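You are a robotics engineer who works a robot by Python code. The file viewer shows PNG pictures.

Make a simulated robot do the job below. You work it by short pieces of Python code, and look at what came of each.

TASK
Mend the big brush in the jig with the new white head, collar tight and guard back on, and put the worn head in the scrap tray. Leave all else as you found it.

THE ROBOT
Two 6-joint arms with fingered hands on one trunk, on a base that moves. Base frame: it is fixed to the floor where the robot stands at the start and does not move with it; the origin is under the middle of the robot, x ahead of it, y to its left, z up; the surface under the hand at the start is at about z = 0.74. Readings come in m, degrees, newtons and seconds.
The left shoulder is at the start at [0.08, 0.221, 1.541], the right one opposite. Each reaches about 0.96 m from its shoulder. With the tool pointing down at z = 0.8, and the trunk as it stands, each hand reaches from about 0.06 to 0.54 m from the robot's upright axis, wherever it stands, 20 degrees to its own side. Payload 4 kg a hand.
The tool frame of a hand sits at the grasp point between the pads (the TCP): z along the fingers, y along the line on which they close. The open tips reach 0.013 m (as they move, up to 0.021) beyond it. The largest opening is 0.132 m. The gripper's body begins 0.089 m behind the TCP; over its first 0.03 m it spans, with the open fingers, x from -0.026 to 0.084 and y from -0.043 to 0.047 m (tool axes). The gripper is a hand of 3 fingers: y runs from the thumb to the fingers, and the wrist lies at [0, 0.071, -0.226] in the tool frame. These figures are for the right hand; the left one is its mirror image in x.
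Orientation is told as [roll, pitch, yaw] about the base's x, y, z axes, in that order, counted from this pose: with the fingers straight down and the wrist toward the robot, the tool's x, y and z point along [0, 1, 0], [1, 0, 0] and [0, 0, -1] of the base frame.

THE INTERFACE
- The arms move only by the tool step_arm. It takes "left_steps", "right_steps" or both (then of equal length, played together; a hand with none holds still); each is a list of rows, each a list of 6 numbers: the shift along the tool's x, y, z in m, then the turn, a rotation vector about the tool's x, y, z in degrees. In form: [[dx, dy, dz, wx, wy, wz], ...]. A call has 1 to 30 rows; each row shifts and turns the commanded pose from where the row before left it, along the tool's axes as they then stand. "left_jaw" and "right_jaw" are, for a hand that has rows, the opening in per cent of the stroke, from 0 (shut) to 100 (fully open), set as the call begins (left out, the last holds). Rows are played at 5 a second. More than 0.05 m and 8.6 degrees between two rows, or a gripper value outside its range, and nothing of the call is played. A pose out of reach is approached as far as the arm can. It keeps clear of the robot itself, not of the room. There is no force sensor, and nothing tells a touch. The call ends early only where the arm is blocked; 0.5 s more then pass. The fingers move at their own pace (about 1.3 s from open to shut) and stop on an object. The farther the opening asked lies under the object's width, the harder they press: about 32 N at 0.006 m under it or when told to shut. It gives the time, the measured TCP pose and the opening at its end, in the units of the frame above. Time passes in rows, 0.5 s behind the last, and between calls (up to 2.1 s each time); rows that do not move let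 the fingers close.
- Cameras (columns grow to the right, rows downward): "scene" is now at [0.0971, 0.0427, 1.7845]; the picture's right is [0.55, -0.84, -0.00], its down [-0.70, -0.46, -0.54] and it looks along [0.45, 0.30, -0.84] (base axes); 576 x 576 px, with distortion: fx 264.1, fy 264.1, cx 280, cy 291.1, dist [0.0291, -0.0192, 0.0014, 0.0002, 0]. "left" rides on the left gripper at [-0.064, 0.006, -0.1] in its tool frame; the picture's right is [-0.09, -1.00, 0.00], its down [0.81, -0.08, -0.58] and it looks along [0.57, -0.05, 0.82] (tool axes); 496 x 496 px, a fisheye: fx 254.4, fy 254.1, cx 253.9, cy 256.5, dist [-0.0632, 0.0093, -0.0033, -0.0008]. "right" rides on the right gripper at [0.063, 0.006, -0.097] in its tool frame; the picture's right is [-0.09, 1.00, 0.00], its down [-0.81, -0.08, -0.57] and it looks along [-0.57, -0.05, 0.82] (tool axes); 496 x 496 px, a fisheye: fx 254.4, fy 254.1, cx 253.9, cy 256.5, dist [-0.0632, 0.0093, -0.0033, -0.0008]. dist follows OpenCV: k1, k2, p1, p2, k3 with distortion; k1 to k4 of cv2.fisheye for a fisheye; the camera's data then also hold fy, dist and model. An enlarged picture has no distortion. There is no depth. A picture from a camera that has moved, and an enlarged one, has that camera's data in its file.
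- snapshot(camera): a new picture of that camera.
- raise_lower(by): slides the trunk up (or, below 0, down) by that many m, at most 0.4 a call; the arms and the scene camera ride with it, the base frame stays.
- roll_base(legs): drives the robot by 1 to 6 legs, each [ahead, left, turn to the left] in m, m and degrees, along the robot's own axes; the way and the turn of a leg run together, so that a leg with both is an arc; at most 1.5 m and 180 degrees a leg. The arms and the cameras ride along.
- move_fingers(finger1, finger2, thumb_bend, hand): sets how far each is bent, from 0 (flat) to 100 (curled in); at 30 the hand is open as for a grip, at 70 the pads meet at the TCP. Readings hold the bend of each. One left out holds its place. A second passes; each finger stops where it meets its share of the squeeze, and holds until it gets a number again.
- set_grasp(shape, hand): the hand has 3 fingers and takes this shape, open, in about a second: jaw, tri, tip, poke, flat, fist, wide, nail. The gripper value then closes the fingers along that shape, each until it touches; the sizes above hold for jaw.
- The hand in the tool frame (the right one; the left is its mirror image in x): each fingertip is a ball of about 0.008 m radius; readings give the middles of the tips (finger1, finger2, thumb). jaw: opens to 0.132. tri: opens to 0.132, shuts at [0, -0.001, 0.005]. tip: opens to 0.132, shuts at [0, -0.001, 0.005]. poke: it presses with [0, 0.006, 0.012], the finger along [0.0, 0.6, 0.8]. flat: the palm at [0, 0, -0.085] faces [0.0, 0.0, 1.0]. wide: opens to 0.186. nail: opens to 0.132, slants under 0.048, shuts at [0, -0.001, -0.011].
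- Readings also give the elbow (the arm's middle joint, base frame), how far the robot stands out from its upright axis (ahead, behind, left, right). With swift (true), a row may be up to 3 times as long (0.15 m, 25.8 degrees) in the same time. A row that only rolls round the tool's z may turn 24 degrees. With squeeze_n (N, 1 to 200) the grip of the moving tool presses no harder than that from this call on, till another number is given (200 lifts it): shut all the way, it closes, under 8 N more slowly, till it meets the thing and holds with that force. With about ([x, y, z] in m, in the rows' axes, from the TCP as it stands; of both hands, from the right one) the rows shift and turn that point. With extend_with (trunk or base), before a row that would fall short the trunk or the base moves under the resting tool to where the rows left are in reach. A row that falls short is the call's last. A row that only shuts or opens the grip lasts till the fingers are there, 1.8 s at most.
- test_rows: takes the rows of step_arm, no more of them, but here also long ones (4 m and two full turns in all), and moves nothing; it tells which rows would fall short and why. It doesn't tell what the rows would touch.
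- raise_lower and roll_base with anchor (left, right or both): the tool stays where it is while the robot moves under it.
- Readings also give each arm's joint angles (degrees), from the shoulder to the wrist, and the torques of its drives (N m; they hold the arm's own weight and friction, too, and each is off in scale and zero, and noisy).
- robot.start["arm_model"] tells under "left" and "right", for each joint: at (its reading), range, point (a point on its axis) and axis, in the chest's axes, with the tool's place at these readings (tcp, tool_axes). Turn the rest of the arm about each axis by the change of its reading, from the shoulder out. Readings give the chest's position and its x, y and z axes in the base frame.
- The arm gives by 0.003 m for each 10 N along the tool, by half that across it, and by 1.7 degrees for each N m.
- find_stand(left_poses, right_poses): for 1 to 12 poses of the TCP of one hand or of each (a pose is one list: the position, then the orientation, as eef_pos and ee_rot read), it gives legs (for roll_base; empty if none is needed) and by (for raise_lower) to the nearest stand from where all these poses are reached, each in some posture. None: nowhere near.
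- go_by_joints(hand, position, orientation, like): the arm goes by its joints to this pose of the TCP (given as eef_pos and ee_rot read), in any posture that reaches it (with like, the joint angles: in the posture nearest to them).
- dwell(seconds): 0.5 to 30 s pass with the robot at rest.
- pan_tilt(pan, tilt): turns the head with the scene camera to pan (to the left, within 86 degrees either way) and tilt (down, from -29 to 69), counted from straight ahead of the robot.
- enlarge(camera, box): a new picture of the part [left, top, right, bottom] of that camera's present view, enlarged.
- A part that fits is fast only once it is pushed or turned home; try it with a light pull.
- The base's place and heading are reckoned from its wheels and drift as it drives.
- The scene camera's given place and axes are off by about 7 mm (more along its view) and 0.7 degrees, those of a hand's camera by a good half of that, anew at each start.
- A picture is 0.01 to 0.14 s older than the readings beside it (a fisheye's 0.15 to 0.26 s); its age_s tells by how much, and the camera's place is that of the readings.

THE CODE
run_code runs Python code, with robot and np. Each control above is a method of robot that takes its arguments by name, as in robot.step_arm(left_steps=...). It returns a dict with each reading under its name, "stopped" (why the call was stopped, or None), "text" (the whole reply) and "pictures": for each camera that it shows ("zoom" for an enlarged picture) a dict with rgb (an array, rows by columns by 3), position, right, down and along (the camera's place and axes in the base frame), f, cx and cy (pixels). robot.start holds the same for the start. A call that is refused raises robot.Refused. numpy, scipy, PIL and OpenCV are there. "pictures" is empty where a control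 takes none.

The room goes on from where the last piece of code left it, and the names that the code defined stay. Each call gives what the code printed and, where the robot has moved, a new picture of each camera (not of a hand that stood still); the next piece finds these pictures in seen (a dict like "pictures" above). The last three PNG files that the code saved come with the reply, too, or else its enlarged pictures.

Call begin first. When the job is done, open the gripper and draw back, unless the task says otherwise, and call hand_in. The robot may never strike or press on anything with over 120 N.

Request:
begin()

```text
The code runs in /workdir/runs/start0.
time: 0.0
left_eef_pos: [0.4033, 0.3977, 0.8463]
left_ee_rot: [-0.2, 0.1, -0.1]
left_grip_width: 0.1322
left_shape: jaw
left_bend: [30.0, 30.0, 30.0]
left_fingertips: [[-0.0113, 0.0742, 0.0056], [0.0119, 0.0738, 0.0055], [-0.0012, -0.0751, 0.004]]
left_joint angles: [24.2, 10.0, 0.0, 68.4, -16.8, -114.8, -26.2]
left_joint torques: [-0.39, 9.81, 0.12, 7.41, -0.19, -0.47, 0.1]
left_elbow: [0.1727, 0.2617, 1.1786]
right_eef_pos: [0.5673, -0.0096, 0.9412]
right_ee_rot: [-0.2, 0.1, -0.1]
right_grip_width: 0.1319
right_shape: jaw
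right_bend: [30.0, 30.0, 30.0]
right_fingertips: [[0.0112, 0.0738, 0.0053], [-0.0121, 0.074, 0.0047], [0.0007, -0.0747, 0.0037]]
right_joint angles: [-20.8, 39.1, 0.0, 39.2, 14.6, -115.6, 22.6]
right_joint torques: [0.0, 21.8, 0.18, 7.14, 0.16, -0.51, 0.18]
right_elbow: [0.3291, -0.1282, 1.2743]
trunk travel left (down, up): [-0.794, 0.046]
robot x, y, heading: [-0.0022, -0.0001, 0.0]
stands out: [0.702, 0.29, 0.45, 0.312]
chest position: [0.0052, 0.0015, 1.5413]
chest axes: [[1.0, 0.0, -0.0027], [0.0, 1.0, -0.001], [0.0027, 0.001, 1.0]]
head pan, tilt: [33.3, 57.0]
at 0 s; pictures: scene, right, left
```

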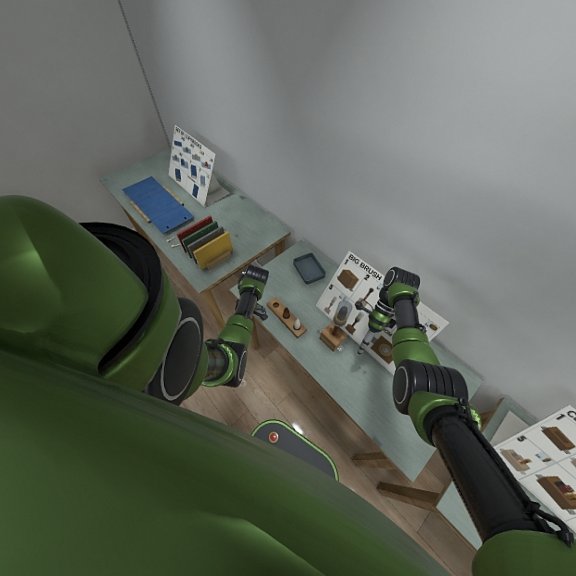

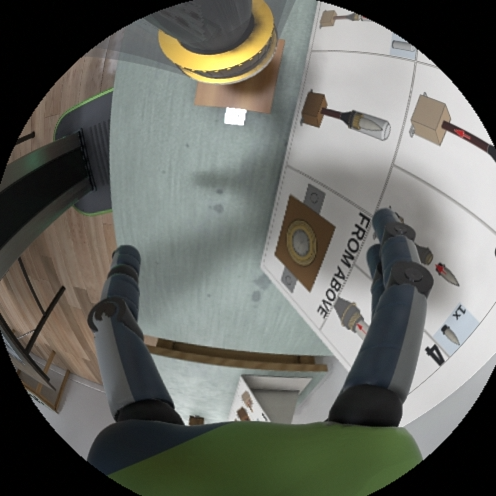

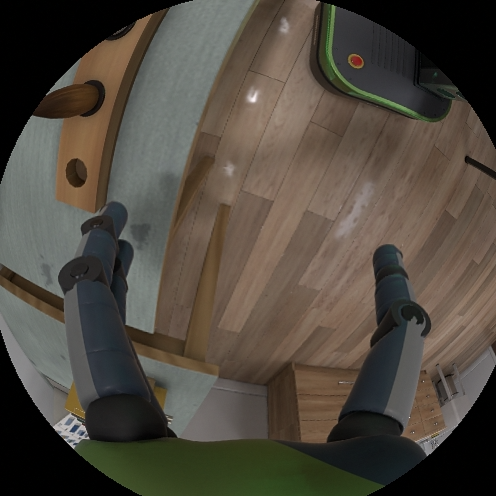

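```python
import os
print(os.getcwd(), robot.start.keys())
print(robot.start['arm_model'])
r1=robot.enlarge(camera='scene', box=[300,235,460,395])
r2=robot.enlarge(camera='scene', box=[255,265,375,385])
print(r1['text'])
```

```text
/workdir/runs/start0 dict_keys(['stopped', 'text', 'time', 'left_eef_pos', 'left_ee_rot', 'left_grip_width', 'left_shape', 'left_bend', 'left_fingertips', 'left_joint angles', 'left_joint torques', 'left_elbow', 'right_eef_pos', 'right_ee_rot', 'right_grip_width', 'right_shape', 'right_bend', 'right_fingertips', 'right_joint angles', 'right_joint torques', 'right_elbow', 'trunk travel left (down, up)', 'robot x, y, heading', 'stands out', 'chest position', 'chest axes', 'head pan, tilt', 'pictures', 'arm_model'])
{'left': {'at': [24.17, 10.0, 0.0, 68.43, -16.82, -114.8, -26.22], 'range': [[-107.0, 107.0], [-66.0, 124.0], [0.0, 0.0], [2.0, 147.0], [-164.0, 164.0], [-115.0, 115.0], [-172.0, 172.0]], 'point': [[0.0755, 0.2192, 0.1042], [0.0758, 0.2193, 0.0006], [0.0939, 0.2274, -0.1102], [0.1703, 0.2616, -0.3618], [0.2613, 0.3025, -0.4207], [0.4693, 0.3958, -0.4667], [0.4245, 0.3959, -0.5205]], 'axis': [[-0.0027, -0.001, 1.0], [0.4095, -0.9123, 0.0002], [0.0, 0.0, 0.0], [0.4095, -0.9123, 0.0002], [-0.8943, -0.4014, 0.1977], [0.3398, -0.8968, -0.2834], [0.6394, -0.0007, 0.7689]], 'slides': [False, False, False, False, False, False, False], 'tcp': [0.3996, 0.396, -0.6926], 'tool_axes': [[-0.0001, 1.0, 0.001], [1.0, 0.0001, 0.0045], [0.0045, 0.001, -1.0]]}, 'right': {'at': [-20.76, 39.15, 0.0, 39.17, 14.6, -115.61, 22.63], 'range': [[-107.0, 107.0], [-66.0, 124.0], [0.0, 0.0], [2.0, 147.0], [-164.0, 164.0], [-115.0, 115.0], [-172.0, 172.0]], 'point': [[0.0755, -0.2225, 0.1037], [0.0758, -0.2224, 0.0001], [0.1424, -0.1971, -0.0869], [0.3254, -0.1278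, -0.266], [0.4186, -0.0925, -0.325], [0.6317, -0.0117, -0.3714], [0.5869, -0.0116, -0.4252]], 'axis': [[0.0027, 0.001, -1.0], [0.3544, -0.9351, 0.0], [0.0, 0.0, 0.0], [0.3544, -0.9351, 0.0], [0.9163, 0.3473, -0.1996], [0.2959, -0.9227, -0.2469], [-0.6394, 0.0007, -0.7689]], 'slides': [False, False, False, False, False, False, False], 'tcp': [0.562, -0.0115, -0.5973], 'tool_axes': [[-0.0001, 1.0, 0.0009], [1.0, 0.0001, 0.0044], [0.0044, 0.0009, -1.0]]}}
3.61 times; it has an f, cx and cy of its own
at 0 s; pictures: 002_zoom.png, 003_zoom.png
```

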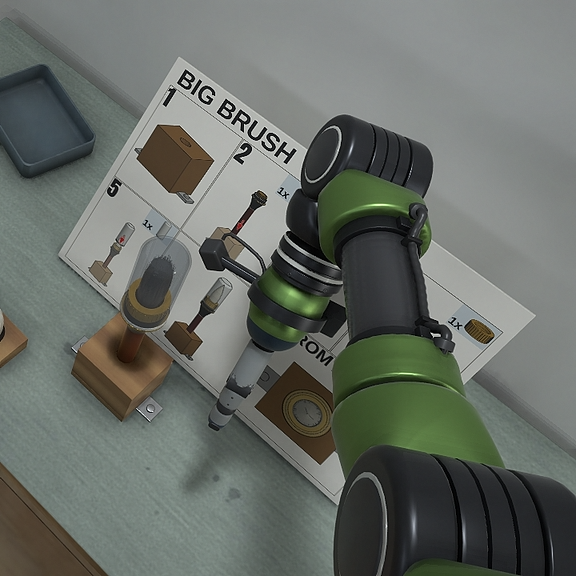

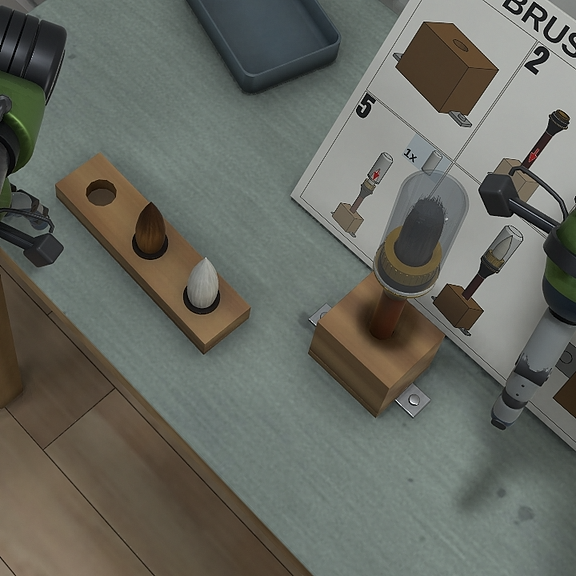

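```python
import cv2, math
from scipy.spatial.transform import Rotation as Rot
from PIL import Image
R0=np.array([[0,1,0],[1,0,0],[0,0,-1]],float).T
def rpy2R(rpy):
    return Rot.from_euler('xyz',rpy,degrees=True).as_matrix()@R0
def R2rpy(R):
    return Rot.from_matrix(R@R0.T).as_euler('xyz',degrees=True)
S={'last':robot.start}
def upd(r):
    if 'right_eef_pos' in r: S['last']=r
    return r
def pose(h):
    r=S['last']; return np.array(r[h+'_eef_pos'],float), rpy2R(r[h+'_ee_rot'])
def rows_to(p0,Ra,p1,Rb,step=0.03,ang=6.0,n=None):
    rv=Rot.from_matrix(Ra.T@Rb).as_rotvec()
    d=np.linalg.norm(p1-p0); a=np.degrees(np.linalg.norm(rv))
    if n is None: n=max(1,int(np.ceil(d/step)),int(np.ceil(a/ang)))
    rows=[];R=Ra.copy()
    for i in range(n):
        dp=R.T@((p1-p0)/n)
        rows.append([float(v) for v in dp]+[float(v) for v in np.degrees(rv/n)])
        R=R@Rot.from_rotvec(rv/n).as_matrix()
    return rows
def brief(r,h=None):
    for hh in (['left','right'] if h is None else [h]):
        print(hh,'pos',r[hh+'_eef_pos'],'rot',r[hh+'_ee_rot'],'w',r[hh+'_grip_width'],'j',r[hh+'_joint angles'],'tq',r[hh+'_joint torques'])
    print('t',r['time'],'stopped',r['stopped'])
r=upd(robot.step_arm(right_steps=[[-0.02,-0.025,-0.01,0,0,0]]*7))
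print(r['text'])
print({k:(v if k!='rgb' else v.shape) for k,v in r['pictures']['scene'].items()})
r=upd(robot.pan_tilt(pan=8,tilt=52))
print(r['text'])
```

```text
time: 0.5
left_eef_pos: [0.4034, 0.398, 0.8462]
left_ee_rot: [-0.2, 0.1, -0.1]
left_grip_width: 0.1322
left_shape: jaw
left_bend: [30.0, 30.0, 30.0]
left_fingertips: [[-0.0113, 0.0742, 0.0056], [0.0119, 0.0738, 0.0055], [-0.0012, -0.0751, 0.004]]
left_joint angles: [24.2, 10.1, 0.0, 68.3, -16.8, -114.8, -26.3]
left_joint torques: [-0.34, 10.34, 0.36, 7.24, -0.17, -0.53, 0.07]
left_elbow: [0.1788, 0.2626, 1.178]
right_eef_pos: [0.5671, -0.0096, 0.9412]
right_ee_rot: [-0.2, 0.1, -0.1]
right_grip_width: 0.1319
right_shape: jaw
right_bend: [30.0, 30.0, 30.0]
right_fingertips: [[0.0112, 0.0738, 0.0053], [-0.0121, 0.074, 0.0047], [0.0007, -0.0747, 0.0037]]
right_joint angles: [-20.8, 39.2, 0.0, 39.1, 14.6, -115.6, 22.7]
right_joint torques: [-0.8, 22.93, 0.19, 6.7, 0.2, -0.51, 0.11]
right_elbow: [0.3289, -0.1262, 1.2752]
right hand out of reach, approached as far as the arm can: row 1 (row 1: joint 5 at its end (1 is at the shoulder); short by 0.034 m and 0.0 degrees)
right joints allow a turn about the tool's z of: [150.0, 0.0]
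trunk travel left (down, up): [-0.794, 0.046]
robot x, y, heading: [-0.0022, -0.0001, 0.0]
stands out: [0.702, 0.29, 0.451, 0.312]
chest position: [0.0052, 0.0016, 1.5413]
chest axes: [[1.0, 0.0, -0.0027], [0.0, 1.0, -0.001], [0.0027, 0.001, 1.0]]
head pan, tilt: [33.3, 57.0]
Traceback (most recent call last):
  File "code2", line 32, in <module>
    print({k:(v if k!='rgb' else v.shape) for k,v in r['pictures']['scene'].items()})
                                                     ~~~~~~~~~~~~~^^^^^^^^^
KeyError: 'scene'
at 0 s; pictures: scene
```

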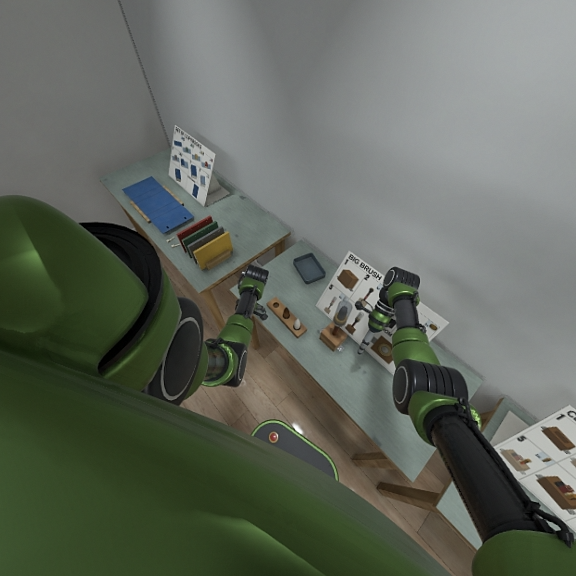

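```python
AM=robot.start['arm_model']
def chest(r=None):
    r=r or S['last']
    return np.array(r['chest position'],float), np.array(r['chest axes'],float).T
def fk_chest(h,q,pts=False):
    m=AM[h]; R=np.eye(3); t=np.zeros(3); P=[]
    for i in range(7):
        a=np.array(m['axis'][i],float); p=np.array(m['point'][i],float)
        P.append(R@p+t)
        if np.linalg.norm(a)<0.5: continue
        a/=np.linalg.norm(a)
        Ri=Rot.from_rotvec(a*np.radians(q[i]-m['at'][i])).as_matrix()
        t=t+R@(p-Ri@p); R=R@Ri
    tcp=R@np.array(m['tcp'])+t; A=R@np.array(m['tool_axes']).T
    return (tcp,A,P) if pts else (tcp,A)
def fk(h,q,ch=None,pts=False):
    c,C=ch or chest()
    p,A,P=fk_chest(h,q,True)
    if pts: return c+C@p, C@A, [c+C@x for x in P]
    return c+C@p, C@A
from scipy.optimize import least_squares
IDX=[0,1,3,4,5,6]
def ik(h,p,R,q0=None,ch=None):
    m=AM[h]; rg=np.array(m['range'])[IDX]
    if q0 is None: q0=S['last'][h+'_joint angles']
    x0=np.clip(np.array(q0,float)[IDX],rg[:,0]+0.01,rg[:,1]-0.01)
    def full(x):
        q=np.zeros(7); q[IDX]=x; return q
    def res(x):
        pp,A=fk(h,full(x),ch)
        return np.r_[(pp-p)*10, Rot.from_matrix(A@R.T).as_rotvec()]
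    s=least_squares(res,x0,bounds=(rg[:,0],rg[:,1]),max_nfev=60)
    return full(s.x), np.linalg.norm(s.fun)
def ik_all(h,p,R,ch=None):
    out=[]
    sg=1
    for q4 in (-120,-40,40,120):
      for q5 in (-70,70):
        for q6 in (-100,100):
            q,e=ik(h,p,R,[0,20,0,70,q4,q5,q6],ch)
            if e<0.01 and not any(np.abs(q-o).max()<3 for o in out): out.append(q)
    return out
for h in ('left','right'):
    p,A,P=fk(h,S['last'][h+'_joint angles'],pts=True); print(p,R2rpy(A),np.round(P,3))
np.set_printoptions(precision=4,suppress=True,linewidth=150)
print(robot.start['pictures'].keys())
print({k:(v if k!='rgb' else v.shape) for k,v in robot.start['pictures']['scene'].items()})
print({k:(v if k!='rgb' else v.shape) for k,v in robot.start['pictures']['right'].items()})
print(robot.test_rows(right_steps=[[-0.2,-0.15,0.0,-20,0,0]])['text'])
print(robot.test_rows(right_steps=[[-0.2,-0.15,0.0,20,0,0]])['text'])
```

```text
[0.40328825 0.39706198 0.84725709] [-0.08149227 -0.0838384  -0.02143448] [[0.081 0.221 1.645]
 [0.081 0.221 1.541]
 [0.099 0.229 1.431]
 [0.175 0.263 1.179]
 [0.266 0.304 1.12 ]
 [0.474 0.397 1.073]
 [0.429 0.397 1.019]]
[ 0.56558592 -0.01021391  0.94262397] [-0.05477319 -0.08795139 -0.01029439] [[ 0.081 -0.221  1.645]
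 [ 0.081 -0.221  1.541]
 [ 0.147 -0.196  1.454]
 [ 0.33  -0.126  1.275]
 [ 0.423 -0.091  1.215]
 [ 0.636 -0.01   1.168]
 [ 0.591 -0.01   1.115]]
dict_keys(['scene', 'right', 'left'])
{'position': array([0.0971, 0.0427, 1.7845]), 'right': array([ 0.5484, -0.8362, -0.0007]), 'down': array([-0.7026, -0.4603, -0.5426]), 'along': array([ 0.4534,  0.298 , -0.84  ]), 'f': 264.1, 'cx': 280.0, 'cy': 291.1, 'fy': 264.1, 'dist': array([ 0.0291, -0.0192,  0.0014,  0.0002,  0.    ]), 'model': 'radial', 'age_s': 0.035, 'rgb': (576, 576, 3)}
{'position': array([0.5738, 0.0535, 1.0381]), 'right': array([ 0.9956, -0.0935, -0.0003]), 'down': array([-0.0762, -0.8134,  0.5767]), 'along': array([-0.0541, -0.5741, -0.817 ]), 'f': 254.4, 'cx': 253.9, 'cy': 256.5, 'fy': 254.1, 'dist': array([-0.0632,  0.0093, -0.0033, -0.0008]), 'model': 'fisheye', 'age_s': 0.193, 'rgb': (496, 496, 3)}
right hand would fall short: row 1 (row 1: joint 5 at its end (1 is at the shoulder); short by 0.249 m and 20.0 degrees; no clear posture reaches the last pose from here; it does with the base 0.1 m ahead and 0.0 to the left; it does with the tool turned by [10.0, -11.0, 4.0] degrees about the base axes; with extend_with the robot looks for a place from which the rows are in reach)
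right fingertips at the last pose, as now bent (base frame): [[0.488, -0.2, 0.96], [0.488, -0.224, 0.96], [0.347, -0.212, 0.91]]
right hand would fall short: row 1 (row 1: joint 5 at its end (1 is at the shoulder); short by 0.249 m and 20.0 degrees; no clear posture reaches the last pose from here; it does with the base 0.318 m ahead and 0.318 to the left; with extend_with the robot looks for a place from which the rows are in reach)
right fingertips at the last pose, as now bent (base frame): [[0.484, -0.2, 0.909], [0.484, -0.224, 0.909], [0.344, -0.212, 0.961]]
at 0 s; pictures: scene
```

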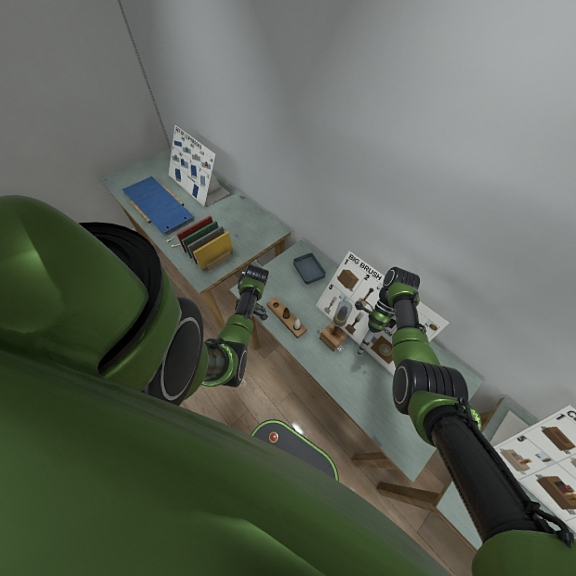

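```python
def jpath_rows(h,qs,step=0.03,ang=6.5):
    # rows along a joint-space polyline, relative to the model's own start pose
    rows=[]
    for qa,qb in zip(qs[:-1],qs[1:]):
        qa=np.array(qa,float);qb=np.array(qb,float)
        n=1
        while True:
            ps=[fk(h,qa+(qb-qa)*i/n) for i in range(n+1)]
            ok=all(np.linalg.norm(a[0]-b[0])<=step and np.degrees(Rot.from_matrix(a[1].T@b[1]).magnitude())<=ang for a,b in zip(ps[:-1],ps[1:]))
            if ok: break
            n+=1
        for a,b in zip(ps[:-1],ps[1:]):
            rows+=rows_to(a[0],a[1],b[0],b[1],n=1)
    return rows
q0=S['last']['right_joint angles']
qs=[q0,[-20,15,0,75,14.6,-108,22.7],[25,10,0,85,0,-105,0]]
for qa,qb in zip(qs[:-1],qs[1:]):
    for s in np.linspace(0,1,5):
        p,A=fk('right',np.array(qa)*(1-s)+np.array(qb)*s); print(p,R2rpy(A))
rows=jpath_rows('right',qs); print(len(rows))
print(robot.test_rows(right_steps=rows)['text'])
```

```text
[ 0.5656 -0.0102  0.9426] [-0.0548 -0.088  -0.0103]
[ 0.5612 -0.0137  0.9282] [ 1.5797 -4.5639 -0.7483]
[ 0.5539 -0.0183  0.9188] [ 3.2948 -9.0133 -1.6266]
[ 0.5437 -0.0239  0.9148] [  5.1136 -13.4306  -2.6587]
[ 0.531  -0.0305  0.9164] [  7.0625 -17.8092  -3.863 ]
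[ 0.531  -0.0305  0.9164] [  7.0625 -17.8092  -3.863 ]
[ 0.5646 -0.1278  0.9212] [  6.316  -21.4867  -9.7717]
[ 0.5763 -0.2304  0.9269] [  4.8788 -24.8157 -15.2792]
[ 0.5654 -0.3332  0.9332] [  2.7568 -27.6914 -20.3535]
[ 0.5324 -0.4313  0.94  ] [ -0.0089 -30.0063 -25.0007]
17
every row is in reach
right fingertips at the last pose, as now bent (base frame): [[0.599, -0.45, 0.969], [0.589, -0.472, 0.969], [0.476, -0.406, 0.896]]
at 0 s; pictures: scene
```

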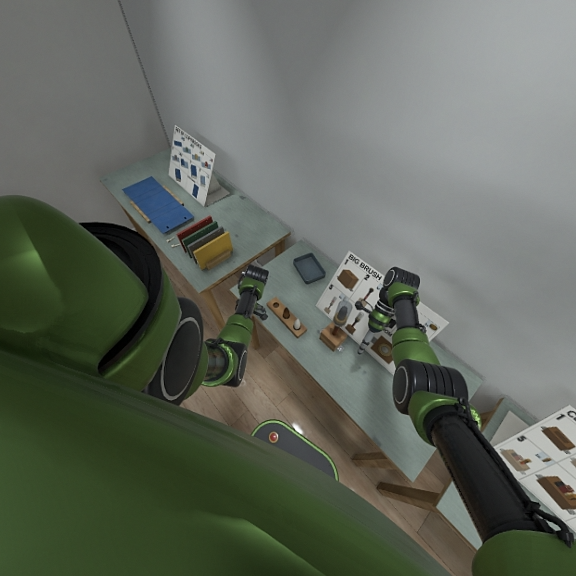

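```python
def ray(c,u,v):
    K=np.array([[c['f'],0,c['cx']],[0,c.get('fy',c['f']),c['cy']],[0,0,1]],float)
    pt=np.array([[[u,v]]],float)
    if c.get('model')=='fisheye':
        x,y=(u-c['cx'])/c['f'],(v-c['cy'])/c['fy']; td=np.hypot(x,y); th=td; k=c['dist']
        for _ in range(30):
            f=th*(1+k[0]*th**2+k[1]*th**4+k[2]*th**6+k[3]*th**8)-td
            th-=f/(1+3*k[0]*th**2+5*k[1]*th**4+7*k[2]*th**6+9*k[3]*th**8)
        d=np.array([x/td*np.sin(th),y/td*np.sin(th),np.cos(th)]) if td>1e-9 else np.array([0,0,1.])
    elif 'dist' in c and c['dist'] is not None and np.any(c['dist']):
        x,y=cv2.undistortPoints(pt,K,np.array(c['dist'],float))[0,0]; d=np.array([x,y,1.])
    else:
        d=np.array([(u-c['cx'])/c['f'],(v-c['cy'])/c.get('fy',c['f']),1.])
    d=d[0]*np.array(c['right'])+d[1]*np.array(c['down'])+d[2]*np.array(c['along'])
    return np.array(c['position'],float), d/np.linalg.norm(d)
def onz(c,u,v,z):
    o,d=ray(c,u,v); return o+d*(z-o[2])/d[2]
def proj(c,P):
    P=np.atleast_2d(np.array(P,float))-np.array(c['position'])
    X=P@np.array(c['right']);Y=P@np.array(c['down']);Z=P@np.array(c['along'])
    fy=c.get('fy',c['f'])
    if c.get('model')=='fisheye':
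        r=np.hypot(X,Y)+1e-12; th=np.arctan2(r,Z);k=c['dist']
        td=th*(1+k[0]*th**2+k[1]*th**4+k[2]*th**6+k[3]*th**8); x=X/r*td;y=Y/r*td
    else:
        x=X/Z;y=Y/Z
        if 'dist' in c and c['dist'] is not None and np.any(c['dist']):
            k1,k2,p1,p2,k3=c['dist'];r2=x*x+y*y;s=1+k1*r2+k2*r2**2+k3*r2**3
            x,y=x*s+2*p1*x*y+p2*(r2+2*x*x), y*s+p1*(r2+2*y*y)+2*p2*x*y
    return np.c_[c['f']*x+c['cx'],fy*y+c['cy']].squeeze()
def tri(obs):
    A=np.zeros((3,3));b=np.zeros(3);rs=[ray(*o) for o in obs]
    for o,d in rs:
        M=np.eye(3)-np.outer(d,d);A+=M;b+=M@o
    P=np.linalg.solve(A,b)
    return P,[float(np.linalg.norm(np.cross(P-o,d))) for o,d in rs]
z1=r1['pictures']['zoom']; z2=r2['pictures']['zoom']
print({k:(v if k!='rgb' else v.shape) for k,v in z1.items()})
for n,(u,v) in dict(cardL=(58,256),cardMid=(335,500),jigfront=(125,421),jigleft=(72,375),tray=(45,120)).items(): print(n,onz(z1,u,v,0.74))
for n,(u,v) in dict(rackc=(205,353),rackc2=(250,318),hole=(100,192),brown=(150,243),white=(202,296),screw=(413,400)).items(): print(n,onz(z2,u,v,0.74),onz(z2,u,v,0.765))
c=robot.start['pictures']['scene']
for n,(u,v) in dict(tabFL=(230,290),tabFR=(413,480),tabBL=(301,240),tabBR=(482,379)).items(): print(n,onz(c,u,v,0.74))
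for z in (0.9,1.0,1.05): print(onz(z1,180,57,z),onz(z1,537,315,z))
```

```text
{'position': array([0.0971, 0.0427, 1.7845]), 'right': array([ 0.5484, -0.8362, -0.0007]), 'down': array([-0.7026, -0.4603, -0.5426]), 'along': array([ 0.4534,  0.298 , -0.84  ]), 'f': 954.2, 'cx': -70.2, 'cy': 202.5, 'age_s': 0.035, 'rgb': (576, 576, 3)}
cardL [0.6823 0.2345 0.74  ]
cardMid [ 0.5805 -0.1649  0.74  ]
jigfront [0.5354 0.066  0.74  ]
jigleft [0.5515 0.1431 0.74  ]
tray [0.8613 0.3546 0.74  ]
rackc [0.5032 0.2209 0.74  ] [0.4935 0.2166 0.765 ]
rackc2 [0.5537 0.2046 0.74  ] [0.5428 0.2007 0.765 ]
hole [0.5879 0.3881 0.74  ] [0.5762 0.3799 0.765 ]
brown [0.5682 0.3194 0.74  ] [0.5569 0.3128 0.765 ]
white [0.5486 0.2515 0.74  ] [0.5378 0.2465 0.765 ]
screw [0.5642 0.0493 0.74  ] [0.553  0.0492 0.765 ]
tabFL [0.5368 0.614  0.74  ]
tabFR [ 0.2941 -0.3348  0.74  ]
tabBL [0.9963 0.4982 0.74  ]
tabBR [ 0.7508 -0.4544  0.74  ]
[0.9196 0.2166 0.9   ] [ 0.8008 -0.2393  0.9   ]
[0.8266 0.1969 1.    ] [ 0.7212 -0.2074  1.    ]
[0.7801 0.1871 1.05  ] [ 0.6815 -0.1915  1.05  ]
at 0 s; pictures: none, as the robot has not moved
```

```python
qs=[q0,[-18,5,0,92,14.6,-112,22.7],[35,-8,0,105,0,-110,0]]
for qa,qb in zip(qs[:-1],qs[1:]):
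    for s in np.linspace(0,1,5):
        p,A=fk('right',np.array(qa)*(1-s)+np.array(qb)*s); print(p,R2rpy(A))
rows=jpath_rows('right',qs); print(len(rows))
t=robot.test_rows(right_steps=rows)['text']; print(t)
if 'every row' in t:
    r=upd(robot.step_arm(right_steps=rows)); brief(r)
    r=upd(robot.pan_tilt(pan=5,tilt=55)); print(r['pictures'].keys())
```

```text
[ 0.5656 -0.0102  0.9426] [-0.0548 -0.088  -0.0103]
[ 0.5561 -0.0205  0.9277] [ 1.8965 -5.2805 -1.0259]
[ 0.54   -0.0328  0.9222] [  3.9189 -10.4523  -2.2294]
[ 0.518  -0.0465  0.9267] [  6.0486 -15.5957  -3.6371]
[ 0.491  -0.0613  0.9414] [  8.3277 -20.7018  -5.2742]
[ 0.491  -0.0613  0.9414] [  8.3277 -20.7018  -5.2742]
[ 0.501  -0.1674  0.938 ] [  6.7888 -23.003  -13.146 ]
[ 0.4842 -0.2687  0.9359] [  4.8366 -24.8614 -20.6922]
[ 0.4435 -0.3589  0.9352] [  2.5389 -26.2134 -27.9542]
[ 0.3832 -0.4324  0.9358] [ -0.0086 -27.0063 -35.0011]
20
every row is in reach
right fingertips at the last pose, as now bent (base frame): [[0.447, -0.463, 0.961], [0.433, -0.483, 0.961], [0.33, -0.396, 0.895]]
left pos [0.4034, 0.3973, 0.8467] rot [-0.2, 0.1, -0.1] w 0.1322 j [24.2, 10.3, 0.0, 68.0, -16.8, -114.8, -26.2] tq [-0.44, 9.87, 0.19, 7.26, -0.17, -0.51, 0.1]
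right pos [0.3841, -0.4325, 0.9311] rot [-0.1, -26.9, -34.8] w 0.1319 j [34.9, -7.9, 0.0, 104.4, 0.0, -109.5, -0.1] tq [-0.19, 8.47, 0.32, 7.88, -0.02, -0.09, -0.02]
t 5.7 stopped None
dict_keys([])
at 7 s; pictures: scene, right
```

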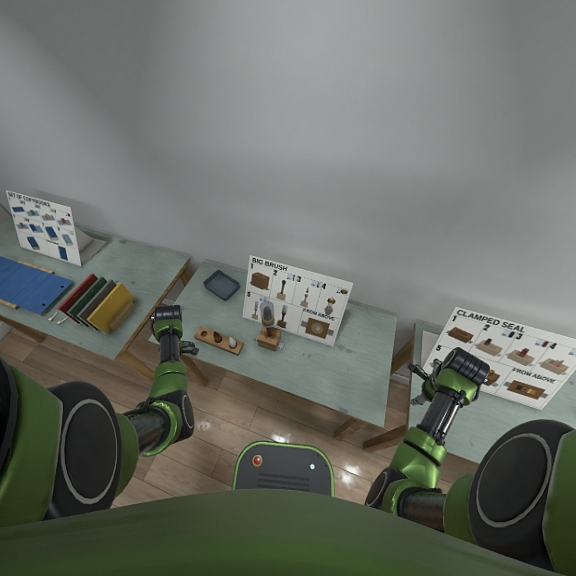

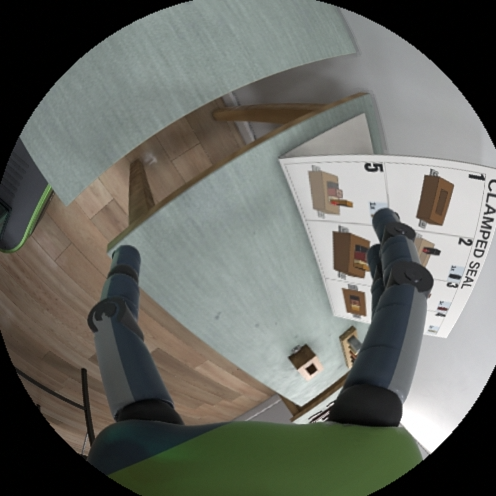

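```python
sc1=seen['scene']
ra=robot.enlarge(camera='scene', box=[238,242,358,362])
rb=robot.enlarge(camera='scene', box=[230,270,310,350])
rc=robot.enlarge(camera='scene', box=[395,295,555,455])
```

```text
at 7 s; pictures: 015_zoom.png, 016_zoom.png, 017_zoom.png
```

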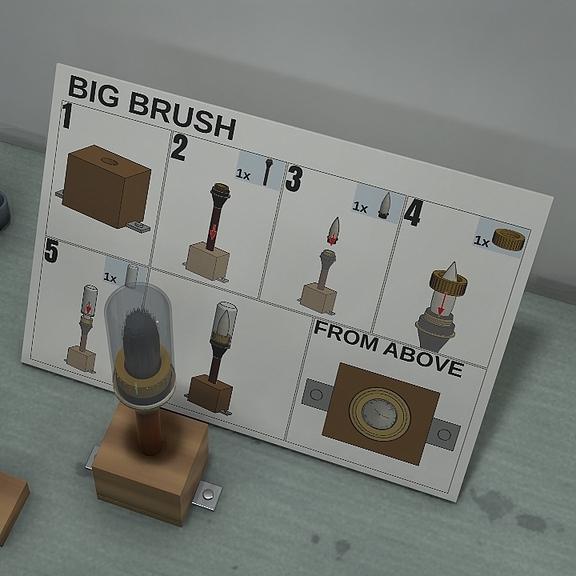

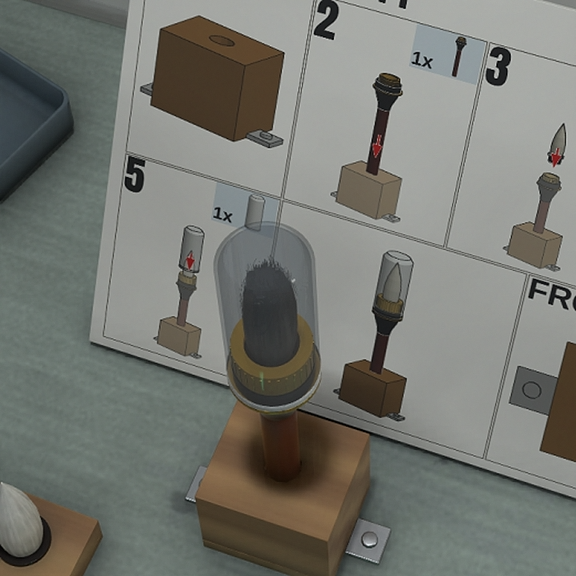

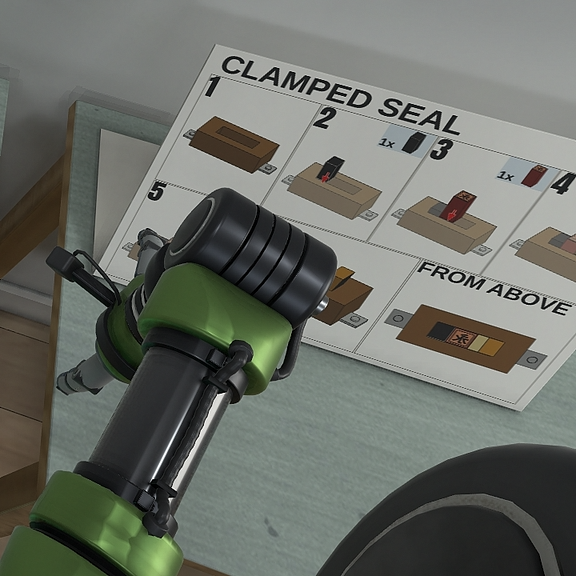

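```python
rd=robot.enlarge(camera='scene', box=[312,278,356,322])
re_=robot.enlarge(camera='scene', box=[270,270,320,320])
rf=robot.enlarge(camera='scene', box=[245,292,297,344])
```

```text
at 7 s; pictures: 018_zoom.png, 019_zoom.png, 020_zoom.png
```

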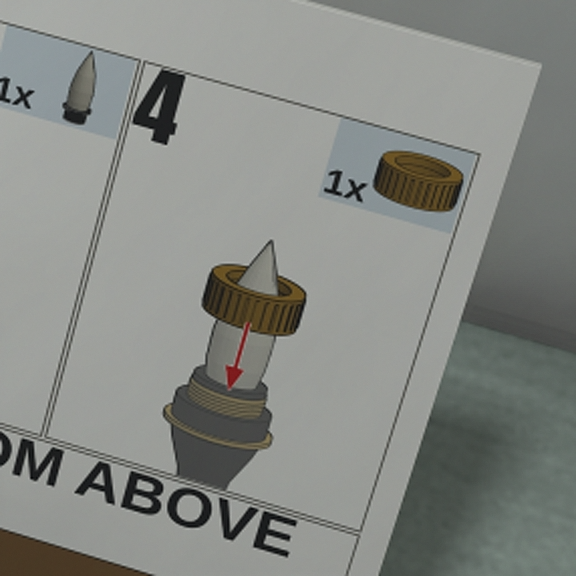

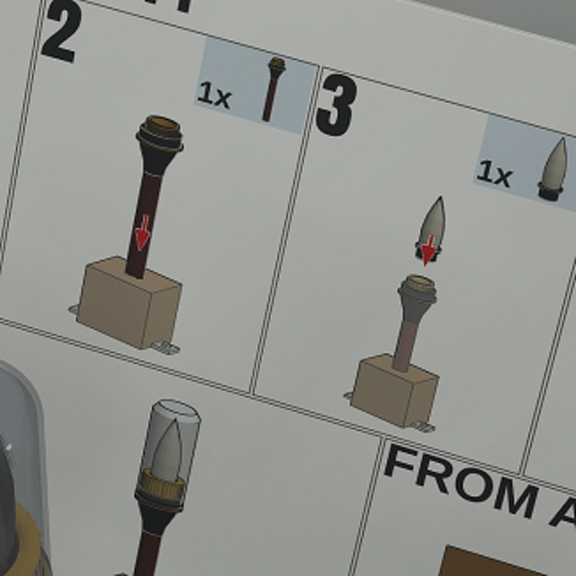

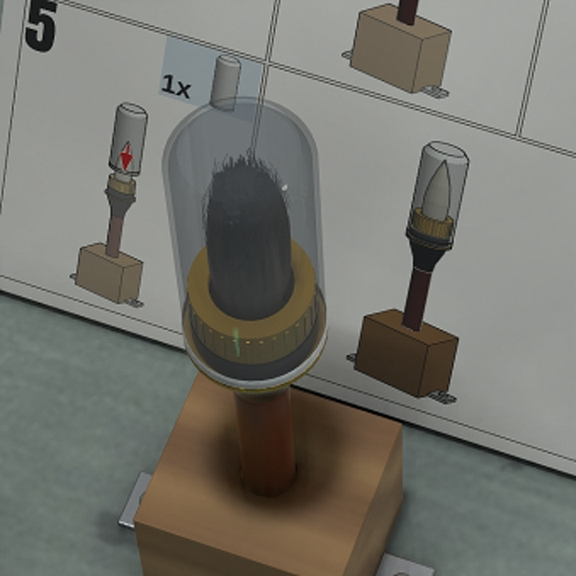

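```python
za=ra['pictures']['zoom']; zb=rb['pictures']['zoom']; zf=rf['pictures']['zoom']
def at_xy(c,u,v,xy):
    o,d=ray(c,u,v); t=np.dot(np.array(xy[:2])-o[:2],d[:2])/np.dot(d[:2],d[:2]); return o+d*t
pb=onz(za,101,504,0.74); print(pb, at_xy(za,93,473,pb))
pb=onz(za,182,526,0.74); print(pb, at_xy(za,186,497,pb))
zt=at_xy(za,186,497,pb)[2]
for uv in [(93,473),(186,497),(209,424)]: print(onz(za,*uv,zt))
hb=onz(zf,268,475,zt); print('hole',hb)
for n,uv in dict(ringc=(256,335),collartop=(252,285),tip=(248,165),guardtop=(242,150)).items(): print(n,at_xy(zf,*uv,hb))
for z,(a,b) in {0.9:((182,335),(328,335)),0.92:((188,285),(316,285)),0.97:((162,165),(320,165)),0.83:((237,430),(294,430))}.items():
    print(z,np.linalg.norm(onz(zf,*a,z)-onz(zf,*b,z)))
print('card',onz(za,22,362,0.74),onz(za,457,502,0.74))
for z in (0.95,1.0,1.03,1.05): 
    a,b=onz(za,57,64,z),onz(za,553,197,z); print(a,b,np.linalg.norm(a-b))
print(np.linalg.norm(onz(za,22,362,0.74)-onz(za,457,502,0.74)))
zc=rc['pictures']['zoom']
print('card2',onz(zc,520,411,0.74),onz(zc,216,44,0.96))
```

```text
[0.5462 0.1342 0.74  ] [0.5455 0.1366 0.8057]
[0.5322 0.0615 0.74  ] [0.5326 0.0574 0.8019]
[0.5472 0.1371 0.8019]
[0.5326 0.0574 0.8019]
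[0.6009 0.0441 0.8019]
hole [0.5756 0.0922 0.8019]
ringc [0.5755 0.0926 0.9102]
collartop [0.5755 0.0927 0.9446]
tip [0.5758 0.0911 1.0196]
guardtop [0.5755 0.0926 1.0285]
0.9 0.04996885587849824
0.92 0.04329967658270803
0.97 0.051755688440456506
0.83 0.020614306883002524
card [0.6807 0.2272 0.74  ] [ 0.5754 -0.1769  0.74  ]
[0.8681 0.2031 0.95  ] [ 0.7577 -0.226   0.95  ] 0.4430148398475387
[0.8228 0.1914 1.    ] [ 0.719  -0.2121  1.    ] 0.4165598750889373
[0.7956 0.1843 1.03  ] [ 0.6957 -0.2037  1.03  ] 0.40068689623377646
[0.7775 0.1797 1.05  ] [ 0.6803 -0.1981  1.05  ] 0.3901049103303359
0.4176735497165198
card2 [ 0.3964 -0.9252  0.74  ] [ 0.6741 -0.5844  0.96  ]
at 7 s; pictures: none, as the robot has not moved
```

```python
B=np.array([0.5755,0.0925])
def Rdown(yaw): return rpy2R([0,0,yaw])
def Rside(h,az,dip=0):
    # fingers point along azimuth az (deg), dipped by dip; camera on top
    a=np.radians(az);d=np.radians(dip)
    z=np.array([np.cos(a)*np.cos(d),np.sin(a)*np.cos(d),-np.sin(d)])
    up=np.array([np.cos(a)*np.sin(d),np.sin(a)*np.sin(d),np.cos(d)])
    x=up if h=='right' else -up
    return np.c_[x,np.cross(z,x),z]
c0,C0=chest()
import time
t0=time.time()
for dz in (0,-0.1,-0.2):
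    ch=(c0+[0,0,dz],C0)
    print('dz',dz)
    for az in (10,40,60):
        for dip in (0,20):
            q,e=ik('right',np.r_[B,0.85],Rside('right',az,dip),[0,20,0,60,0,0,0],ch)
            print('  hold',az,dip,np.round(q),round(e,3))
    for z in (0.935,1.05):
      for sgn in (1,-1):
        q=[0,30,0,60,0,-100,0]
        for yaw in range(0,241,30):
            q,e=ik('left',np.r_[B,z],Rdown(sgn*yaw),q,ch)
            print('  top',z,sgn*yaw,np.round(q),round(e,3)) if e<0.01 else None
print(time.time()-t0)
```

```text
dz 0
  hold 10 0 [-35.  23.   0.  12. 157. -45. -72.] 0.25
  hold 10 20 [-35.  18.   0.  28. 149. -33. -54.] 0.0
  hold 40 0 [-21.  25.   0.  12. 111. -58. -49.] 0.316
  hold 40 20 [-19.  28.   0.  12. 100. -58. -35.] 0.058
  hold 60 0 [-15.  29.   0.  12.  90. -65. -41.] 0.449
  hold 60 20 [-15.  31.   0.  12.  79. -66. -28.] 0.219
  top 0.935 30 [  -9.   32.    0.   50.   26. -113.   43.] 0.0
  top 0.935 60 [  -7.   26.    0.   60.   37. -102.   70.] 0.0
  top 0.935 90 [ -7.  19.   0.  71.  40. -86.  95.] 0.0
  top 0.935 120 [ -8.  13.   0.  79.  33. -69. 122.] 0.0
  top 0.935 150 [-12.  10.   0.  83.  14. -56. 158.] 0.0
  top 0.935 240 [-22.  19.   0.  71. 140.  85.  84.] 0.0
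  top 0.935 -60 [ -19.   32.    0.   50.  -27. -113.  -44.] 0.0
  top 0.935 -90 [ -22.   26.    0.   61.  -37. -101.  -71.] 0.0
  top 0.935 -120 [-22.  19.   0.  71. -40. -85. -96.] 0.0
  top 0.935 -150 [ -20.   13.    0.   79.  -32.  -68. -124.] 0.0
  top 0.935 -180 [ -17.   10.    0.   84.  -13.  -55. -160.] 0.0
  top 1.05 90 [  -6.   20.    0.   89.   41. -100.  107.] 0.0
  top 1.05 120 [ -8.  15.   0.  96.  31. -84. 132.] 0.0
  top 1.05 150 [-12.  12.   0. 100.  12. -74. 163.] 0.0
  top 1.05 -120 [ -22.   20.    0.   89.  -40.  -99. -108.] 0.0
  top 1.05 -150 [ -20.   15.    0.   96.  -30.  -84. -134.] 0.0
  top 1.05 -180 [ -17.   12.    0.  100.  -11.  -74. -164.] 0.0
dz -0.1
  hold 10 0 [-36.   9.   0.  47. -24.  37. 110.] 0.0
  hold 10 20 [-35.   2.   0.  70.  96. -17.   2.] 0.0
  hold 40 0 [-17.  16.   0.  35. 108. -69. -42.] 0.0
  hold 40 20 [-18.   8.   0.  63.  83. -61.  -0.] 0.0
  hold 60 0 [-11.  32.   0.  12.  90. -84. -44.] 0.096
  hold 60 20 [-12.  20.   0.  45.  76. -84. -10.] 0.0
  top 0.935 60 [  -7.   25.    0.   78.   41. -115.   81.] 0.0
  top 0.935 90 [ -6.  20.   0.  87.  40. -98. 106.] 0.0
  top 0.935 120 [ -8.  14.   0.  94.  31. -82. 131.] 0.0
  top 0.935 150 [-12.  11.   0.  98.  12. -72. 162.] 0.0
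  top 0.935 -90 [ -22.   25.    0.   78.  -41. -114.  -82.] 0.0
  top 0.935 -120 [ -22.   19.    0.   87.  -40.  -98. -107.] 0.0
  top 0.935 -150 [ -20.   14.    0.   94.  -30.  -82. -132.] 0.0
  top 0.935 -180 [ -17.   11.    0.   98.  -11.  -71. -163.] 0.0
  top 1.05 90 [  -6.   25.    0.   98.   43. -111.  117.] 0.0
  top 1.05 120 [ -8.  21.   0. 105.  31. -98. 140.] 0.0
  top 1.05 150 [-12.  18.   0. 110.  12. -89. 166.] 0.0
  top 1.05 -120 [ -22.   25.    0.   99.  -43. -111. -118.] 0.0
  top 1.05 -150 [ -20.   21.    0.  106.  -30.  -97. -141.] 0.0
  top 1.05 -180 [ -17.   18.    0.  110.  -11.  -89. -167.] 0.0
dz -0.2
  hold 10 0 [-36.  -1.   0.  78. -48.  19. 137.] 0.0
  hold 10 20 [-35.  -2.   0.  92.  47. -23.  54.] 0.0
  hold 40 0 [-17.   4.   0.  72.  97. -64. -16.] 0.0
  hold 40 20 [-18.   3.   0.  86.  73. -65.  20.] 0.0
  hold 60 0 [-11.  16.   0.  56.  90. -89. -18.] 0.0
  hold 60 20 [-12.  13.   0.  73.  75. -89.  10.] 0.0
  top 0.935 90 [  -6.   24.    0.   97.   43. -110.  116.] 0.0
  top 0.935 120 [ -8.  20.   0. 104.  31. -96. 139.] 0.0
  top 0.935 150 [-12.  17.   0. 109.  12. -87. 165.] 0.0
  top 0.935 -120 [ -22.   24.    0.   97.  -42. -109. -117.] 0.0
  top 0.935 -150 [ -20.   19.    0.  105.  -30.  -95. -140.] 0.0
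  top 0.935 -180 [ -17.   17.    0.  109.  -11.  -87. -166.] 0.0
  top 1.05 120 [  -8.   30.    0.  111.   33. -110.  148.] 0.0
  top 1.05 150 [ -12.   28.    0.  115.   12. -104.  169.] 0.0
  top 1.05 -150 [ -20.   30.    0.  111.  -32. -110. -149.] 0.0
  top 1.05 -180 [ -17.   28.    0.  115.  -11. -104. -170.] 0.0
8.722793340682983
at 7 s; pictures: none, as the robot has not moved
```

```python
def check(h,p1,R1,n=8,q=None,p0=None,Ra=None,ch=None):
    if p0 is None: p0,Ra=pose(h)
    q=q if q is not None else S['last'][h+'_joint angles']
    rv=Rot.from_matrix(Ra.T@R1).as_rotvec()
    for s in np.linspace(0,1,n+1)[1:]:
        p=p0+(p1-p0)*s;R=Ra@Rot.from_rotvec(rv*s).as_matrix()
        q,e=ik(h,p,R,q,ch); print('  ',h,np.round(p,3),np.round(q),round(e,3))
    return q
Rh=Rside('right',30,0)
pR=np.r_[B,1.03]-0.16*Rh[:,2]
q=check('right',np.array([0.40,-0.2,1.0]),rpy2R([0,-45,-10]))
check('right',pR,Rh,q=q,p0=np.array([0.40,-0.2,1.0]),Ra=rpy2R([0,-45,-10]))
pL=np.array([0.42,0.36,1.08])
ql=S['last']['left_joint angles']
qt,e=ik('left',pL,Rdown(120),[20,0,0,100,30,-80,130]); print(qt,e)
for s in np.linspace(0,1,9):
    p,A=fk('left',np.array(ql)*(1-s)+qt*s); print(p,R2rpy(A))
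```

```text
right [ 0.387 -0.402  0.941] [  30.  -11.    0.  109.    1. -108.    2.] 0.0
   right [ 0.389 -0.373  0.95 ] [  26.  -14.    0.  112.    1. -107.    3.] 0.0
   right [ 0.39  -0.344  0.958] [  21.  -17.    0.  116.    1. -105.    5.] 0.0
   right [ 0.392 -0.315  0.966] [  16.  -20.    0.  119.    1. -103.    7.] 0.0
   right [ 0.394 -0.287  0.975] [  10.  -22.    0.  121.    1. -101.   10.] 0.0
   right [ 0.396 -0.258  0.983] [  3. -24.   0. 123.   1. -99.  13.] 0.0
   right [ 0.398 -0.229  0.992] [ -4. -25.   0. 125.  -0. -97.  17.] 0.0
   right [ 0.4 -0.2  1. ] [-11. -25.   0. 126.  -2. -96.  21.] 0.0
   right [ 0.405 -0.173  1.004] [ -8. -26.   0. 126.   9. -91.  20.] 0.0
   right [ 0.409 -0.147  1.008] [ -5. -27.   0. 125.  20. -86.  18.] 0.0
   right [ 0.414 -0.12   1.011] [ -3. -28.   0. 123.  31. -80.  15.] 0.0
   right [ 0.418 -0.094  1.015] [ -2. -28.   0. 119.  43. -75.  11.] 0.0
   right [ 0.423 -0.067  1.019] [ -3. -28.   0. 114.  55. -69.   6.] 0.0
   right [ 0.428 -0.041  1.022] [ -6. -27.   0. 108.  69. -63.  -1.] 0.0
   right [ 0.432 -0.014  1.026] [-10. -25.   0. 101.  85. -58. -11.] 0.0
   right [0.437 0.013 1.03 ] [-17. -22.   0.  92. 104. -55. -23.] 0.0
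[  33.3243    2.0316    0.      117.8592   44.8593 -114.5143  108.1015] 1.0211656319512323e-07
[0.4015 0.3966 0.8466] [-0.0195 -0.0541  0.0269]
[0.4276 0.4102 0.8681] [ 4.1225 -7.7877 15.6878]
[0.4446 0.4217 0.8944] [  4.7535 -14.349   31.92  ]
[0.4532 0.4288 0.9231] [  2.6398 -18.5304  48.8872]
[0.4548 0.4296 0.9529] [ -0.836  -19.5614  66.009 ]
[0.4509 0.423  0.983 ] [ -3.9205 -17.3924  82.2124]
[0.4434 0.4089 1.0137] [ -5.1807 -12.695   96.6559]
[0.433  0.3875 1.0457] [ -3.9125  -6.5295 109.1534]
[0.42 0.36 1.08] [ -0.   0. 120.]
at 7 s; pictures: none, as the robot has not moved
```

```python
def play(h,rows,jaw=None,test=True,**kw):
    r=None
    for i in range(0,len(rows),30):
        part=rows[i:i+30]
        if test:
            t=robot.test_rows(**{h+'_steps':part})['text']
            if 'every row' not in t: print('NOT PLAYED:',t); raise RuntimeError('unreachable')
        a={h+'_steps':part}
        if jaw is not None and i==0: a[h+'_jaw']=jaw
        a.update(kw)
        r=upd(robot.step_arm(**a))
        if r['stopped'] or 'out of reach' in r['text'] or 'blocked' in r['text']:
            print(r['text']); raise RuntimeError('stopped')
    return r
def goto(h,p1,R1=None,step=0.03,ang=6.0,jaw=None,n=None,**kw):
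    p0,Ra=pose(h)
    if R1 is None: R1=Ra
    return play(h,rows_to(p0,Ra,np.array(p1,float),R1,step,ang,n),jaw,**kw)
qt,e=ik('left',np.array([0.42,0.36,1.06]),Rdown(140),[20,0,0,100,30,-80,130]); print(qt,e)
r=play('left',jpath_rows('left',[S['last']['left_joint angles'],qt])); brief(r)
r=goto('right',[0.40,-0.2,1.0],rpy2R([0,-45,-10]))
r=goto('right',pR,Rh); brief(r)
print(r['text'])
```

```text
[  32.843    -2.7445    0.      119.5822   38.6223 -100.233   120.0327] 1.4590807774594007e-13
left pos [0.4237, 0.3604, 1.0586] rot [0.1, -0.1, 139.8] w 0.1322 j [32.7, -2.8, 0.0, 119.4, 38.6, -100.0, 119.9] tq [-0.01, 6.05, 0.29, 8.04, 0.51, 0.24, 0.05]
right pos [0.385, -0.431, 0.933] rot [-0.1, -26.9, -34.8] w 0.1319 j [34.9, -7.9, 0.0, 104.5, 0.0, -109.6, -0.1] tq [-0.17, 9.02, 0.55, 8.28, 0.09, -0.09, 0.09]
t 12.7 stopped None
left pos [0.4232, 0.3603, 1.0571] rot [0.1, -0.1, 139.8] w 0.1322 j [32.7, -2.8, 0.0, 119.4, 38.5, -100.0, 119.9] tq [-0.25, 6.53, 0.06, 7.96, 0.44, 0.22, 0.12]
right pos [0.4358, 0.0138, 1.0312] rot [90.2, -0.1, -60.0] w 0.1319 j [-17.0, -22.0, 0.0, 92.6, 104.2, -55.6, -24.1] tq [-0.93, 5.04, 0.28, 7.14, 0.76, -0.58, -0.09]
t 19.0 stopped None
time: 19.0
left_eef_pos: [0.4232, 0.3603, 1.0571]
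left_ee_rot: [0.1, -0.1, 139.8]
left_grip_width: 0.1322
left_shape: jaw
left_bend: [30.0, 30.0, 30.0]
left_fingertips: [[-0.0113, 0.0742, 0.0056], [0.0119, 0.0738, 0.0055], [-0.0012, -0.0751, 0.004]]
left_joint angles: [32.7, -2.8, 0.0, 119.4, 38.5, -100.0, 119.9]
left_joint torques: [-0.25, 6.53, 0.06, 7.96, 0.44, 0.22, 0.12]
left_elbow: [0.095, 0.2323, 1.1636]
right_eef_pos: [0.4358, 0.0138, 1.0312]
right_ee_rot: [90.2, -0.1, -60.0]
right_grip_width: 0.1319
right_shape: jaw
right_bend: [30.0, 30.0, 30.0]
right_fingertips: [[0.0112, 0.0738, 0.0053], [-0.0121, 0.074, 0.0047], [0.0007, -0.0747, 0.0037]]
right_joint angles: [-17.0, -22.0, 0.0, 92.6, 104.2, -55.6, -24.1]
right_joint torques: [-0.93, 5.04, 0.28, 7.14, 0.76, -0.58, -0.09]
right_elbow: [-0.022, -0.2518, 1.1783]
right joints allow a turn about the tool's z of: [60.0, -250.0]
trunk travel left (down, up): [-0.794, 0.046]
robot x, y, heading: [-0.0022, -0.0001, 0.0]
stands out: [0.495, 0.29, 0.47, 0.315]
chest position: [0.0025, 0.0013, 1.5405]
chest axes: [[1.0, 0.0, -0.0011], [0.0, 1.0, -0.0004], [0.0011, 0.0004, 1.0]]
head pan, tilt: [5.0, 54.9]
at 19 s; pictures: scene, right, left
```

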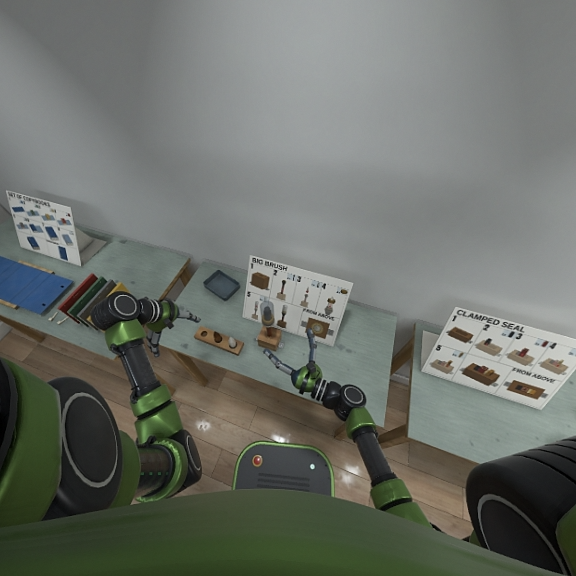

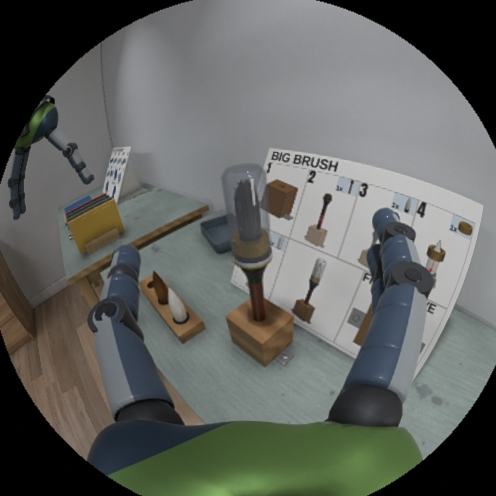

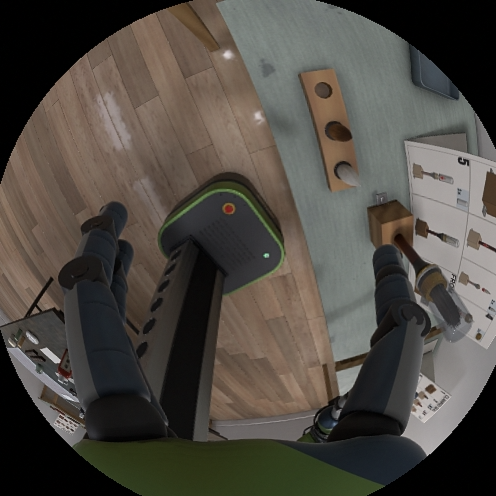

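```python
def zoom(cam,box):
    return robot.enlarge(camera=cam,box=[int(round(b)) for b in box])['pictures']['zoom']
def snap(cam):
    return robot.snapshot(camera=cam)['pictures'][cam]
def zoom_at(cam,P,half,c=None):
    c=c or snap(cam); u,v=proj(c,P); W=c['rgb'].shape[1]
    u=np.clip(u,half,W-half);v=np.clip(v,half,W-half)
    return zoom(cam,[u-half,v-half,u+half,v+half])
Z={}
Z['a']=zoom('right',[140,150,370,380])
r=upd(robot.raise_lower(by=-0.1)); brief(r)
Z['b']=zoom_at('right',np.r_[B,0.955],85)
Z['c']=zoom_at('right',np.r_[B,0.82],85)
for k in 'abc': print({kk:(v if kk!='rgb' else v.shape) for kk,v in Z[k].items()})
```

```text
left pos [0.4228, 0.3608, 0.9594] rot [0.1, -0.1, 139.8] w 0.1322 j [32.6, -2.7, 0.0, 119.4, 38.5, -100.0, 119.9] tq [-0.66, 6.33, 0.11, 7.83, 0.35, 0.32, 0.13]
right pos [0.4376, 0.014, 0.9318] rot [90.3, -0.1, -59.8] w 0.1319 j [-16.8, -21.9, 0.0, 92.6, 104.1, -55.8, -24.1] tq [-1.37, 5.45, -0.15, 7.21, 0.71, -0.3, -0.05]
t 21.0 stopped None
{'position': array([ 0.3548, -0.0391,  1.0931]), 'right': array([ 0.4989, -0.8618, -0.0916]), 'down': array([-0.5315, -0.2208, -0.8178]), 'along': array([ 0.6845,  0.4567, -0.5682]), 'f': 447.7, 'cx': 245.0, 'cy': 225.8, 'age_s': 0.164, 'rgb': (496, 496, 3)}
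{'position': array([ 0.355 , -0.0387,  0.9929]), 'right': array([ 0.5001, -0.8612, -0.0908]), 'down': array([-0.5306, -0.2218, -0.8181]), 'along': array([ 0.6843,  0.4574, -0.5679]), 'f': 477.0, 'cx': 244.3, 'cy': 553.5, 'age_s': 0.177, 'rgb': (496, 496, 3)}
{'position': array([ 0.355 , -0.0387,  0.9929]), 'right': array([ 0.5001, -0.8612, -0.0908]), 'down': array([-0.5306, -0.2218, -0.8181]), 'along': array([ 0.6843,  0.4574, -0.5679]), 'f': 664.2, 'cx': 212.4, 'cy': 259.3, 'age_s': 0.177, 'rgb': (496, 496, 3)}
at 21 s; pictures: scene, right, left, 028_zoom.png, 031_zoom.png, 033_zoom.png
```

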